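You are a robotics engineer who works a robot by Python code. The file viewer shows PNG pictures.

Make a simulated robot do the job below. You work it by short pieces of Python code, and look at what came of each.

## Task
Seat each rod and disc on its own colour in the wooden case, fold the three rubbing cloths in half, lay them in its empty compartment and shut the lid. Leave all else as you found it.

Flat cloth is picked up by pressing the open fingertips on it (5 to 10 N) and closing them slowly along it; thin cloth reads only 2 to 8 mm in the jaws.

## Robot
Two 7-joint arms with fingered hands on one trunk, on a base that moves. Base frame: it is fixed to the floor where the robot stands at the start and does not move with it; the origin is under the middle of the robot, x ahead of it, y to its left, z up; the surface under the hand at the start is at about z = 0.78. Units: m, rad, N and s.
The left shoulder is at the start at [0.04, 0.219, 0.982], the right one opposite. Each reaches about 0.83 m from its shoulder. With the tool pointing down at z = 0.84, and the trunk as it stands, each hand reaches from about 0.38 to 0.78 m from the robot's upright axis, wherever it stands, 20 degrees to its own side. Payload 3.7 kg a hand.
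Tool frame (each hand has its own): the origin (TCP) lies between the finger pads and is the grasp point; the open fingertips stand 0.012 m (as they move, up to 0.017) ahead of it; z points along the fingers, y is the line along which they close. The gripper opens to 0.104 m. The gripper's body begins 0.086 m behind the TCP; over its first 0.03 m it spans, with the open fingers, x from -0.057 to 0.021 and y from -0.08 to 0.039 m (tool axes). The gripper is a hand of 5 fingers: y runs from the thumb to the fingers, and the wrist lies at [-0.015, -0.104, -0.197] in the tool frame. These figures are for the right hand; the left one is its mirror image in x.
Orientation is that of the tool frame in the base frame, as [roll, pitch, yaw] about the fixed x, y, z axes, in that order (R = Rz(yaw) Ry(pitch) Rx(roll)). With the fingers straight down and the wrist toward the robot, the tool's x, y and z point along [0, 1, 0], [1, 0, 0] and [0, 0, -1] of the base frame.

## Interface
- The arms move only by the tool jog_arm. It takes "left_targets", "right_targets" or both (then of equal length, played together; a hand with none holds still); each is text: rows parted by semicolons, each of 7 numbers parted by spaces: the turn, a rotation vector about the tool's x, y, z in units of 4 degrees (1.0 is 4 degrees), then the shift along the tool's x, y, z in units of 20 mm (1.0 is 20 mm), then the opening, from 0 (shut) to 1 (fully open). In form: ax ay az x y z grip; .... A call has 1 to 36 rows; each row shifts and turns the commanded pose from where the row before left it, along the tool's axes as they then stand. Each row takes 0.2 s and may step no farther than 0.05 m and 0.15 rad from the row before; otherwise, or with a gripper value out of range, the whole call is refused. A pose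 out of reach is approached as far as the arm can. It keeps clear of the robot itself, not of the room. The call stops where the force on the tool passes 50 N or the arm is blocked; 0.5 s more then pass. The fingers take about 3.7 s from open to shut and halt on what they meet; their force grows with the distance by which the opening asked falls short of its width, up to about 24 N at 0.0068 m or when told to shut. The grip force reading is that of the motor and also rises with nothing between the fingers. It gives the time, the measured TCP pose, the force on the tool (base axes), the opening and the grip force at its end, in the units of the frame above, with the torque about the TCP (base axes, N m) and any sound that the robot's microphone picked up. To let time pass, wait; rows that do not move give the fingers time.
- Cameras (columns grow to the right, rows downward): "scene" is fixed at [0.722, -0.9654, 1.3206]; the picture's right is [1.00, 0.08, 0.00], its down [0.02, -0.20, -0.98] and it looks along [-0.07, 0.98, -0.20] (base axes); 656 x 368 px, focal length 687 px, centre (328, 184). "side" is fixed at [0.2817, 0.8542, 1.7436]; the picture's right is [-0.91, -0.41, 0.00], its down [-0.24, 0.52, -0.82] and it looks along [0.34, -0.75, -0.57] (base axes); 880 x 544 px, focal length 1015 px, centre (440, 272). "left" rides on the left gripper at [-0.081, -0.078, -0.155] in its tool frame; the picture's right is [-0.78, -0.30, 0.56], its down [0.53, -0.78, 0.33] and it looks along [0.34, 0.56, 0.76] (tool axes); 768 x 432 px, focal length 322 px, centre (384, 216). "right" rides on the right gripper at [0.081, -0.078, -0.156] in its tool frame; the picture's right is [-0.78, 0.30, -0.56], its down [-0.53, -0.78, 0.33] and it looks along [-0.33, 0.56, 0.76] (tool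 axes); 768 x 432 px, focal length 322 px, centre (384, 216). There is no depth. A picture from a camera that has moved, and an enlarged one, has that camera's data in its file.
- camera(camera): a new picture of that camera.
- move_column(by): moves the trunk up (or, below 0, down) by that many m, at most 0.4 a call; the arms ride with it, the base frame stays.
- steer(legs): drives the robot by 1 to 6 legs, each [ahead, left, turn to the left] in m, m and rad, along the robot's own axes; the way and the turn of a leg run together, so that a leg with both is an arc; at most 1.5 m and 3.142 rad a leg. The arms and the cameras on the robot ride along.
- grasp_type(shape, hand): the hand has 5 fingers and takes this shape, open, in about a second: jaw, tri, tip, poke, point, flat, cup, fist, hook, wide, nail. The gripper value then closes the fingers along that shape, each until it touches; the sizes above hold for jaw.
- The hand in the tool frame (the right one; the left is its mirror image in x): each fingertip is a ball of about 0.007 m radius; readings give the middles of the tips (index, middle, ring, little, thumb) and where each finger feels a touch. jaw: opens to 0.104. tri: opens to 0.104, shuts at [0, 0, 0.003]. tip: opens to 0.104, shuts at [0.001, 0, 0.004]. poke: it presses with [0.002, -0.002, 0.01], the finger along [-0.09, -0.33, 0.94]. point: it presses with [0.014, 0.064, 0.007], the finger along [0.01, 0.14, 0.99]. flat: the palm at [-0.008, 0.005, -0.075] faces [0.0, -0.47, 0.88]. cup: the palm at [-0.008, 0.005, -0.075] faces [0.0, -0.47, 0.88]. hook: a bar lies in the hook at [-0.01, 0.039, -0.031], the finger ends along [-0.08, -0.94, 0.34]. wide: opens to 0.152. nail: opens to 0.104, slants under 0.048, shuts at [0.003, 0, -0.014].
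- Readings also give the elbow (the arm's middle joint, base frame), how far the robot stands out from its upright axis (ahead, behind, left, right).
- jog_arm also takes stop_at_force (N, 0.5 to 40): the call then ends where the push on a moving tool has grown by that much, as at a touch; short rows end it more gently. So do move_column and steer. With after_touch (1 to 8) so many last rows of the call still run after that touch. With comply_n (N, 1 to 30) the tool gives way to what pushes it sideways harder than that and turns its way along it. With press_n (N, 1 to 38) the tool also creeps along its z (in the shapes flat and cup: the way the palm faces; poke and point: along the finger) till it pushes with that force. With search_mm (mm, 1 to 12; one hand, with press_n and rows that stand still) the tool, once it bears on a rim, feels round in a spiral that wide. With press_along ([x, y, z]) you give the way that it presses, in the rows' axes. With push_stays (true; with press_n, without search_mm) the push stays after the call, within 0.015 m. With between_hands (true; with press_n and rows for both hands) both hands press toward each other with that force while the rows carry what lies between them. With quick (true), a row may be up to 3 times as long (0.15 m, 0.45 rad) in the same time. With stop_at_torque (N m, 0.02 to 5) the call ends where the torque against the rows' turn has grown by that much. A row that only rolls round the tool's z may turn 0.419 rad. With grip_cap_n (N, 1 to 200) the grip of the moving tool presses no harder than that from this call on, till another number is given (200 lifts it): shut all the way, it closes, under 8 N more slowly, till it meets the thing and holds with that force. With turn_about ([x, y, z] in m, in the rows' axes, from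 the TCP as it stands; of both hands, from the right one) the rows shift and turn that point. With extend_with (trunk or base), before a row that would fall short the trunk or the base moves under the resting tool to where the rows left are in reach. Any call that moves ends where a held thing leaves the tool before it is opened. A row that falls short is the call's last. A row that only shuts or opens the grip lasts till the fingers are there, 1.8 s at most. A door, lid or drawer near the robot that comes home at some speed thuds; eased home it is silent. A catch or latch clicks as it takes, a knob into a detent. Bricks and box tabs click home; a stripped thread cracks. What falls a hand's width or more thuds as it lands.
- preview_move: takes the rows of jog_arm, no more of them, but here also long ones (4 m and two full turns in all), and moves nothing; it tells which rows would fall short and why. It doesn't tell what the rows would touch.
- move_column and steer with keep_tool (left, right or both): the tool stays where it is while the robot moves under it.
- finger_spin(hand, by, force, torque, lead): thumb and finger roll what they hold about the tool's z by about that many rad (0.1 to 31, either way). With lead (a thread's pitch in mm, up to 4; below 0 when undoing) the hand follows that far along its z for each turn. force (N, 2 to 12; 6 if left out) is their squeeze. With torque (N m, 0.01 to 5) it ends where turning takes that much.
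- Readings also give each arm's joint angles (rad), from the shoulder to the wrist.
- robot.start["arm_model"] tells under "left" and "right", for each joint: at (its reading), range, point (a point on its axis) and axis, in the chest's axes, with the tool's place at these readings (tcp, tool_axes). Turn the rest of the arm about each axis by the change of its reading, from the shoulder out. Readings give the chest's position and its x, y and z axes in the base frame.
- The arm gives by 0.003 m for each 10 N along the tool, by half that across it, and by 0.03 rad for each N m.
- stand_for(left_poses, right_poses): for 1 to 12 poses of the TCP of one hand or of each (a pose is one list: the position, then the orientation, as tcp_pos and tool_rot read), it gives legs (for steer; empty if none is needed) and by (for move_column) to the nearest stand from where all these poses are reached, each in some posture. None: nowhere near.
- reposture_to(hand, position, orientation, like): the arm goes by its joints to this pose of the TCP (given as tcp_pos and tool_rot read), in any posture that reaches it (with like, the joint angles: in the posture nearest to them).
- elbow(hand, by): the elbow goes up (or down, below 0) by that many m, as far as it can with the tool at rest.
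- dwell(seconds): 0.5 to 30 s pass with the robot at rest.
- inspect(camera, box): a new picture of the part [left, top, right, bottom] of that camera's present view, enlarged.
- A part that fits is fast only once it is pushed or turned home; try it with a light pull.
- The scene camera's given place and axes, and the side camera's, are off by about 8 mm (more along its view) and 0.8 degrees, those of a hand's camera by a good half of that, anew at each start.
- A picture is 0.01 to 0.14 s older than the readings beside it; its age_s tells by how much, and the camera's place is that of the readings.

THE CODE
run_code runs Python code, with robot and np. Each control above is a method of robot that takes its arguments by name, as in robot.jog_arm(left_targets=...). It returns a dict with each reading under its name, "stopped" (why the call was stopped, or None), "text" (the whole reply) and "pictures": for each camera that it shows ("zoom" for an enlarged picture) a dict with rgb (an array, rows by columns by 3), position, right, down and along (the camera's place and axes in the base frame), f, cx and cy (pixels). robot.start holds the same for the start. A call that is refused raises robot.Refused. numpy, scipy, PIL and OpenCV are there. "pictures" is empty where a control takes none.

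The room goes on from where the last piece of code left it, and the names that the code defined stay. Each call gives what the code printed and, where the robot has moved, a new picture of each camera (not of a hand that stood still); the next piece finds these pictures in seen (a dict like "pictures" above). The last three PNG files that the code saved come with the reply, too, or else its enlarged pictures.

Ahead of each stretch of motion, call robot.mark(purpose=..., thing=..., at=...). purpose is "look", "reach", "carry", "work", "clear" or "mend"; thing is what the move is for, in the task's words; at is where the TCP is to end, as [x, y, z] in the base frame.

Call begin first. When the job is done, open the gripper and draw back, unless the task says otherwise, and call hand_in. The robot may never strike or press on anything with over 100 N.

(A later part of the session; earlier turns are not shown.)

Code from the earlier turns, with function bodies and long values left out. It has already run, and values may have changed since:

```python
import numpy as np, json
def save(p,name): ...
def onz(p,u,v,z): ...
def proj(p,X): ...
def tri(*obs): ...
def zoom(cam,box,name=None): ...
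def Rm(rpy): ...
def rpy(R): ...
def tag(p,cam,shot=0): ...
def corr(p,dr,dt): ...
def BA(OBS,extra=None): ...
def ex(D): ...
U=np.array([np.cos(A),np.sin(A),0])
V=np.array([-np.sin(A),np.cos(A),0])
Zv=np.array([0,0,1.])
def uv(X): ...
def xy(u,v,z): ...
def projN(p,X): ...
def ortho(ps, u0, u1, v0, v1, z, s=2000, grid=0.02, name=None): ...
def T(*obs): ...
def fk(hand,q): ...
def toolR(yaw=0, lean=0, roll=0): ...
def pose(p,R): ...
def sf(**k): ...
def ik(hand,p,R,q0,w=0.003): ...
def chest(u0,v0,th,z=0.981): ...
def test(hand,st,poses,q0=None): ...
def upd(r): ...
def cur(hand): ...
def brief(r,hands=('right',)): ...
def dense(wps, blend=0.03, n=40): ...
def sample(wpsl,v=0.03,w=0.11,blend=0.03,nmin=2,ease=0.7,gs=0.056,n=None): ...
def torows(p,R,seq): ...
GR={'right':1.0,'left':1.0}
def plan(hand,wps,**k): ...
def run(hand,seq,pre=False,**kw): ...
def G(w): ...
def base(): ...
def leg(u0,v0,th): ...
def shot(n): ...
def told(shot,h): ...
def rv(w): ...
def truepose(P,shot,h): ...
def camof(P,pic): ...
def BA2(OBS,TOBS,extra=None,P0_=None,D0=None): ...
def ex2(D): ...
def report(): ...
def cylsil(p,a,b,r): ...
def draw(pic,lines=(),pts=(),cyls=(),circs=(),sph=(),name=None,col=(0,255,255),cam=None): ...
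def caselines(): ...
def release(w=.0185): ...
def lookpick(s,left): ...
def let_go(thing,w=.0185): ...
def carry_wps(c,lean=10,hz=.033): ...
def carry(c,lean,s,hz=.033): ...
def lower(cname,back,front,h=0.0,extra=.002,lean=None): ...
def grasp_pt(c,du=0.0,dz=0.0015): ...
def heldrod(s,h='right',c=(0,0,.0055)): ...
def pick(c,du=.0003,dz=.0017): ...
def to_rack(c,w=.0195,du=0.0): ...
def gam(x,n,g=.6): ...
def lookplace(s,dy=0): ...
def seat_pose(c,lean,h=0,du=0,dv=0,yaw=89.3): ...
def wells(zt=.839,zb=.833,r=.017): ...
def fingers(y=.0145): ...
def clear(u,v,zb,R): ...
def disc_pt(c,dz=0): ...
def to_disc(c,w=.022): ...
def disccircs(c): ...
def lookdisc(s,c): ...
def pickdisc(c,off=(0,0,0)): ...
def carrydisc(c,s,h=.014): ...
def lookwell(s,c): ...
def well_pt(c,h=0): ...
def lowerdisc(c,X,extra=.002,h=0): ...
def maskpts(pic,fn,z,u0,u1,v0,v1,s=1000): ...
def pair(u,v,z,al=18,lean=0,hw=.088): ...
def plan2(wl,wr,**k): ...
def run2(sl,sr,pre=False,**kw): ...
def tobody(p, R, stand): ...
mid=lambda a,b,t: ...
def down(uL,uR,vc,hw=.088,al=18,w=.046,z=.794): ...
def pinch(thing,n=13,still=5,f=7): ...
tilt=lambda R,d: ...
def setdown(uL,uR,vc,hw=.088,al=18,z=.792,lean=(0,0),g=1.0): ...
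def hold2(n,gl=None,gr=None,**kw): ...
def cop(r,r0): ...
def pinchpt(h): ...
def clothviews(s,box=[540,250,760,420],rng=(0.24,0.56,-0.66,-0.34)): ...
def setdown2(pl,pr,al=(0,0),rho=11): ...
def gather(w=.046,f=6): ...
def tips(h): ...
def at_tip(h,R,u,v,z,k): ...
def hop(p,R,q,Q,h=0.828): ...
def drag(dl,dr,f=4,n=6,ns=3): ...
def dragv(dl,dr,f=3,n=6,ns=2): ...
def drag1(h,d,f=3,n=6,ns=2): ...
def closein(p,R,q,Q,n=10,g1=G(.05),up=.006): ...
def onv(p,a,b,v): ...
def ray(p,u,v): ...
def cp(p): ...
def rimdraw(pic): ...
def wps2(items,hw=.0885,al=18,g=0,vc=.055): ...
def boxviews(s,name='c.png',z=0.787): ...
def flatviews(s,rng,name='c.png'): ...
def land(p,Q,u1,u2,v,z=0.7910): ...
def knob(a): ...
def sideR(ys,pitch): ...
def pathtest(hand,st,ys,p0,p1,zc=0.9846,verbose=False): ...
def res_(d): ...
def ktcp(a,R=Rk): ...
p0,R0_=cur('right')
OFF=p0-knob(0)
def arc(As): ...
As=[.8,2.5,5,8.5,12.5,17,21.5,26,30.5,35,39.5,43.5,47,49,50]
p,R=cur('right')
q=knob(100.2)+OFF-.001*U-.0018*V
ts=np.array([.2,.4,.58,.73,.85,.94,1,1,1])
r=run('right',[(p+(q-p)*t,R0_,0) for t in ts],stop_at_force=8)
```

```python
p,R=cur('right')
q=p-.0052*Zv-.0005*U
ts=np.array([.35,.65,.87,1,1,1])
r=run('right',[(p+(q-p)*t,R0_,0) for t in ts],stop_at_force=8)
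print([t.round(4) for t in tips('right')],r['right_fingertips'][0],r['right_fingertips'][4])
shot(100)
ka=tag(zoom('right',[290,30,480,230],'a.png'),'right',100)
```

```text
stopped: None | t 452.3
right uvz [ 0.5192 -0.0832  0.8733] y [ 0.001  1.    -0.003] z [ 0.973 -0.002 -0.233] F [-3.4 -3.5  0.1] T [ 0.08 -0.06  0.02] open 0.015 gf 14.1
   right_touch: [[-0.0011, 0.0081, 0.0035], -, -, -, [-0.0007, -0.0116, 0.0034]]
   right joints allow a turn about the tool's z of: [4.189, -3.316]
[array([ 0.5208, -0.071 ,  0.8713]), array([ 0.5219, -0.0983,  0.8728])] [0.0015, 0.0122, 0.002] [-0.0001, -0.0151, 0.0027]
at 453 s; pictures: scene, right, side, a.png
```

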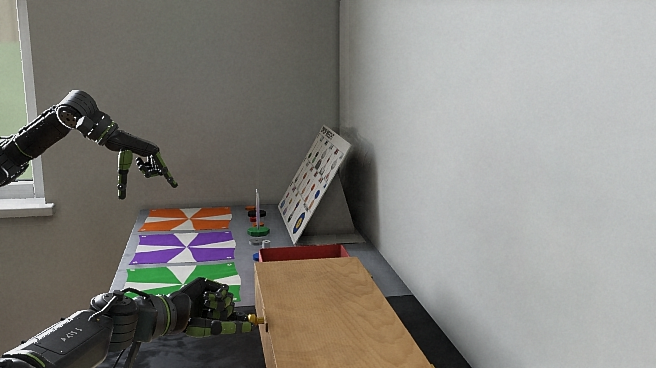

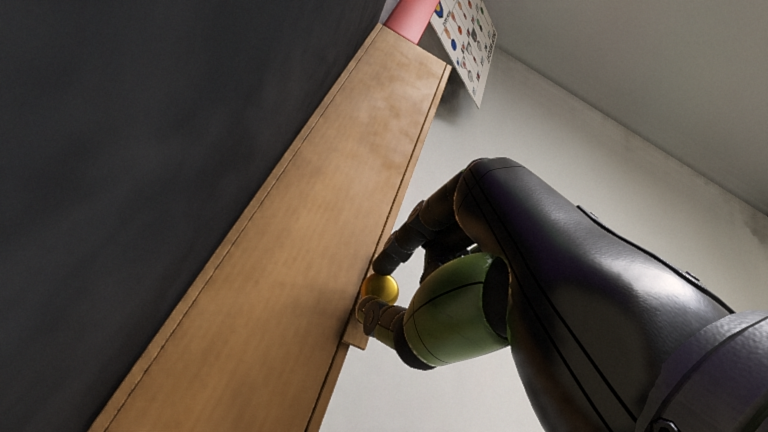

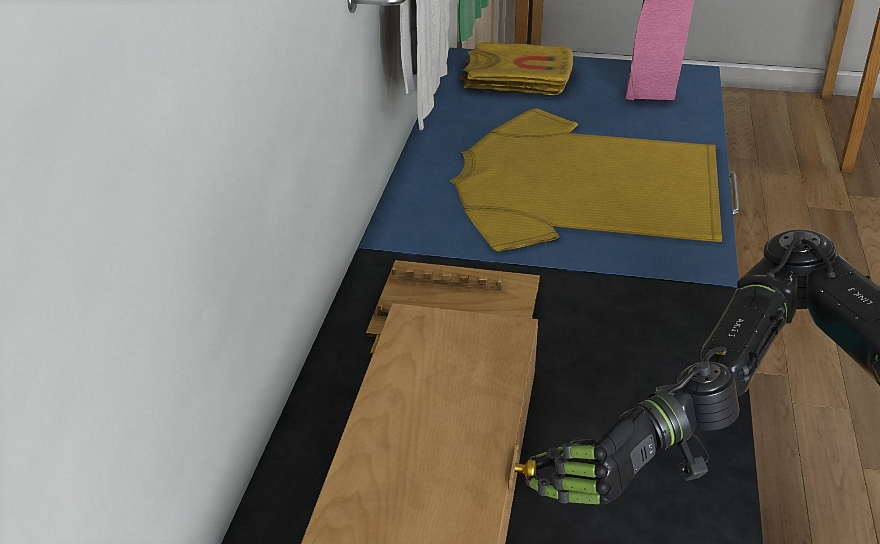

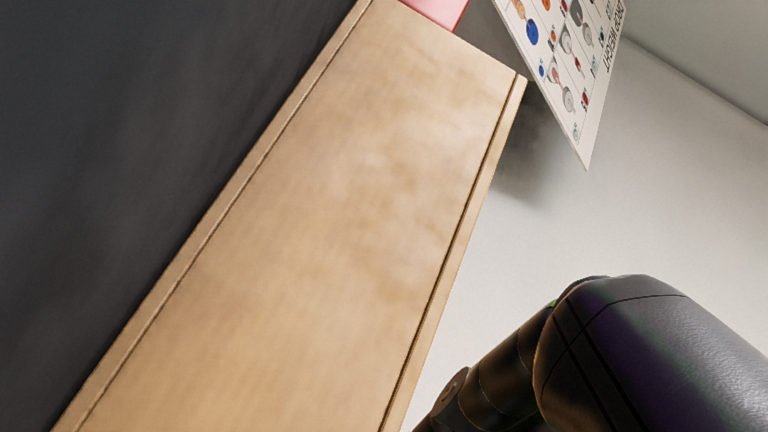

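```python
p,R=cur('right')
end=xy(.45,-.13,.98)
robot.mark(purpose='clear',thing='lid',at=list(map(float,end)))
GR['right']=G(.022)
seq=[(p,R,G(.028)),(p,R,G(.036)),(p,R,G(.042))]
seq+=sample([[(p,R,G(.042)),(p-.04*U+.012*Zv,R,G(.06)),(end,sideR(1,25),1)]],v=.018,blend=.02)[0]
run('right',seq,pre=True)
r=run('right',seq)
r=upd(robot.dwell(seconds=1));brief(r,('left','right'))
a=zoom('side',[280,250,600,544],'a.png');b=zoom('scene',[200,220,470,368],'b.png')
```

```text
13 rows; right hand would fall short: row 7, 9 (row 7: joint 4 at its end (1 is at the shoulder); short by 0.004 m and 0.0 rad; another posture of the arm reaches the last pose; with extend_with the robot looks for a place from which the rows are in reach)
right fingertips at the last pose, as now bent (base frame): [[0.47, -0.003, 0.977], [0.424, -0.03, 1.011], [0.425, -0.032, 1.029], [0.426, -0.032, 1.042], [0.478, -0.03, 0.979]]
stopped: None | t 456.7
right uvz [ 0.4821 -0.0871  0.8954] y [ 0.002  1.    -0.003] z [ 0.969 -0.003 -0.247] F [-0.8 -0.1 -0.4] T [ 0.04 -0.06 -0.06] open 0.0617 gf 0.1
   right hand out of reach, approached as far as the arm can: row 7 (row 7: joint 4 at its end (1 is at the shoulder); short by 0.004 m and 0.0 rad)
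   right joints allow a turn about the tool's z of: [3.665, -3.316]
stopped: None | t 457.8
left uvz [0.3386 0.399  0.9905] y [0.982 0.072 0.177] z [ 0.177  0.008 -0.984] F [-0.2 -0.   0. ] T [-0.   -0.02  0.  ] open 0.0946 gf 0.1
right uvz [ 0.4821 -0.087   0.8952] y [ 0.002  1.    -0.003] z [ 0.969 -0.003 -0.247] F [-0.8 -0.2 -0.3] T [ 0.03 -0.04 -0.04] open 0.0617 gf 0.1
at 459 s; pictures: scene, right, side, a.png, b.png
```

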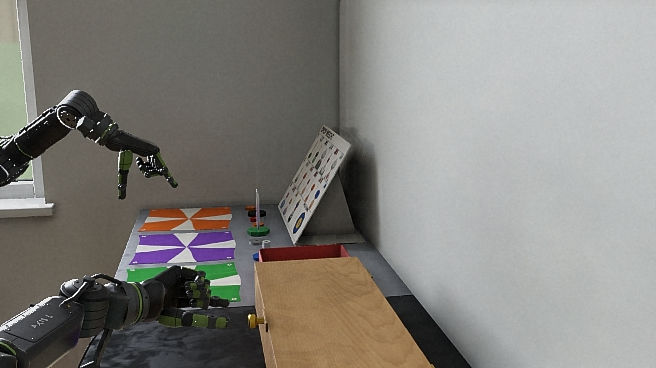

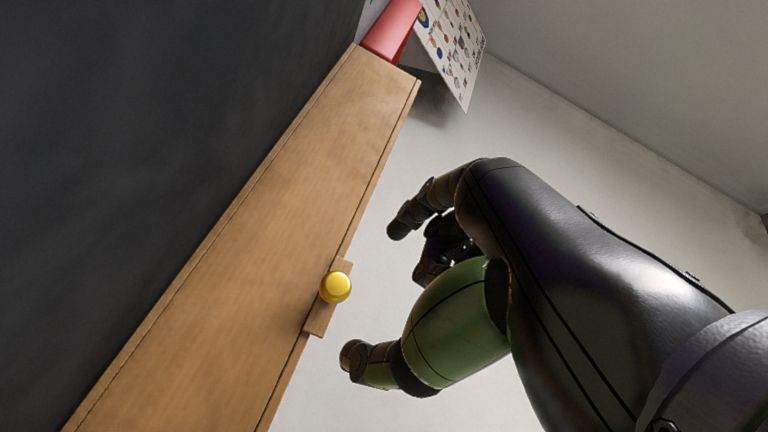

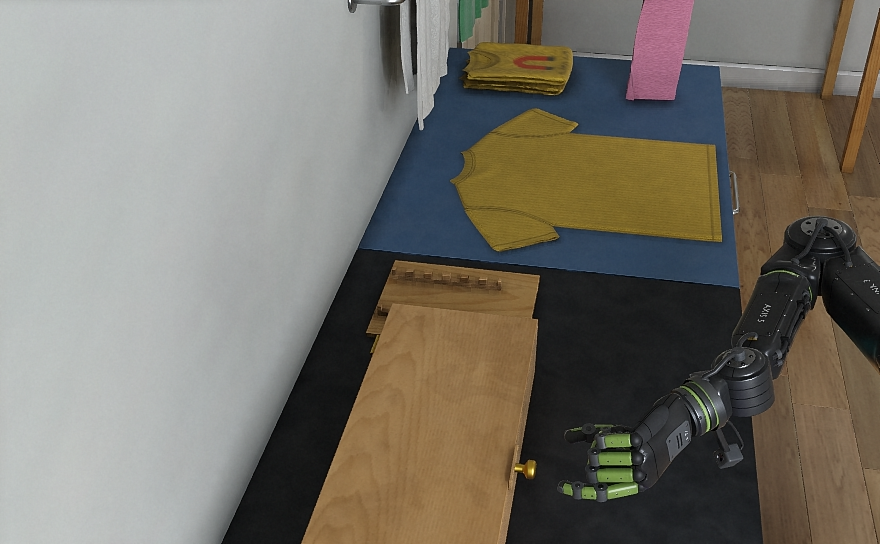

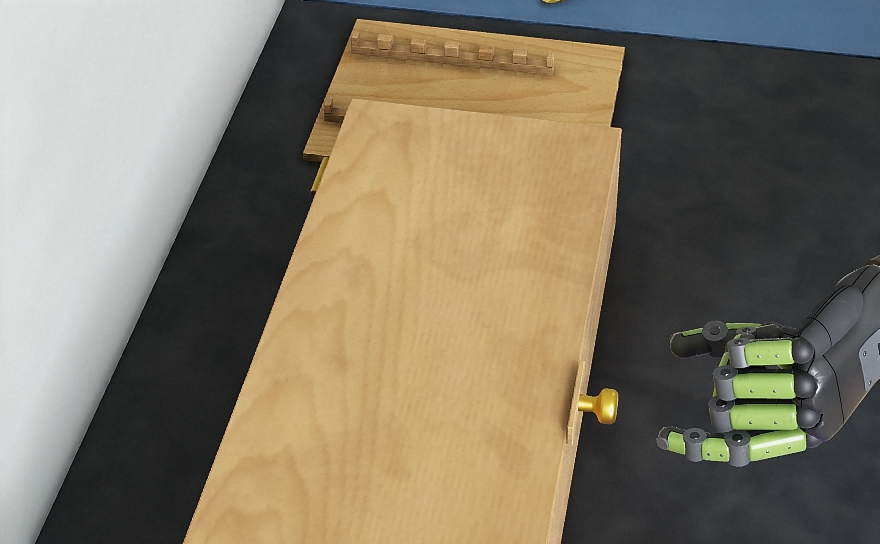

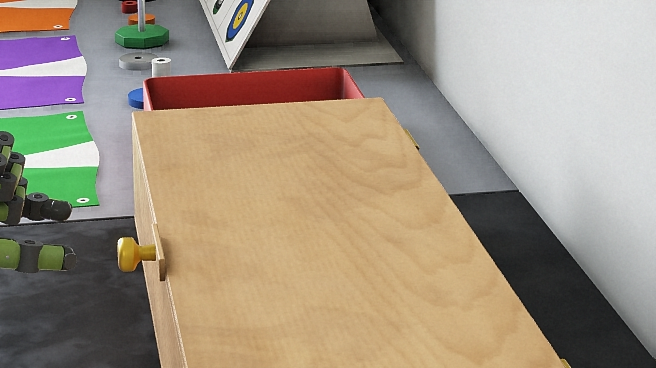

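```python
p,R=cur('right');GR['right']=G(.062)
end=xy(.475,-.11,1.04)
robot.mark(purpose='clear',thing='lid',at=list(map(float,end)))
seq=plan('right',[(p+.05*Zv+.003*U,sideR(1,20),.8),(end,sideR(1,28),1)],v=.022,blend=.02)
a=dict(right_targets=torows(p,R,seq));txt=robot.preview_move(**a)['text'];print(txt)
if 'every row is in reach' in txt: r=run('right',seq)
```

```text
every row is in reach
right fingertips at the last pose, as now bent (base frame): [[0.482, 0.046, 1.038], [0.451, -0.006, 1.071], [0.453, -0.008, 1.088], [0.453, -0.009, 1.102], [0.5, -0.031, 1.04]]
stopped: None | t 460.9
right uvz [ 0.4751 -0.1105  1.0404] y [-0.004  1.    -0.007] z [ 0.884  0.    -0.468] F [-0.4 -0.5 -0.2] T [ 0.07 -0.03  0.01] open 0.102 gf 0.0
   right joints allow a turn about the tool's z of: [0.698, -3.665]
at 461 s; pictures: scene, right, side
```

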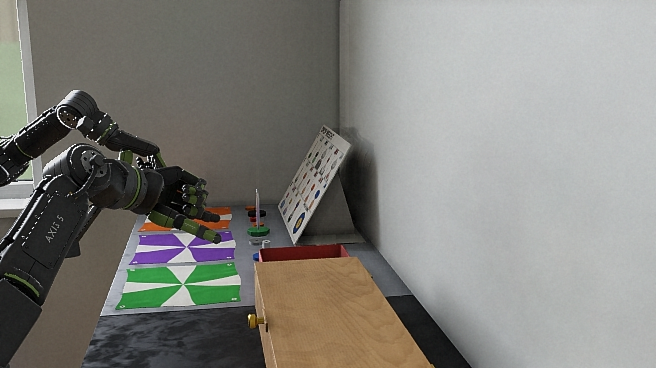

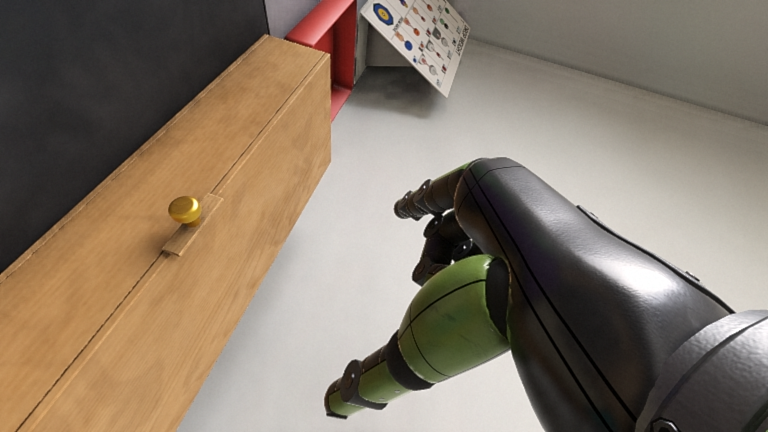

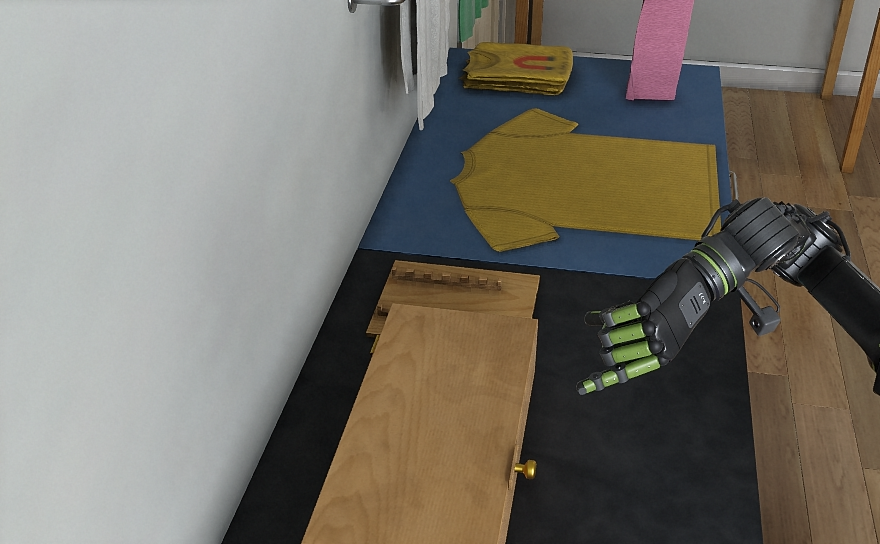

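Request:
hand_in()

```text
Handed in.
```

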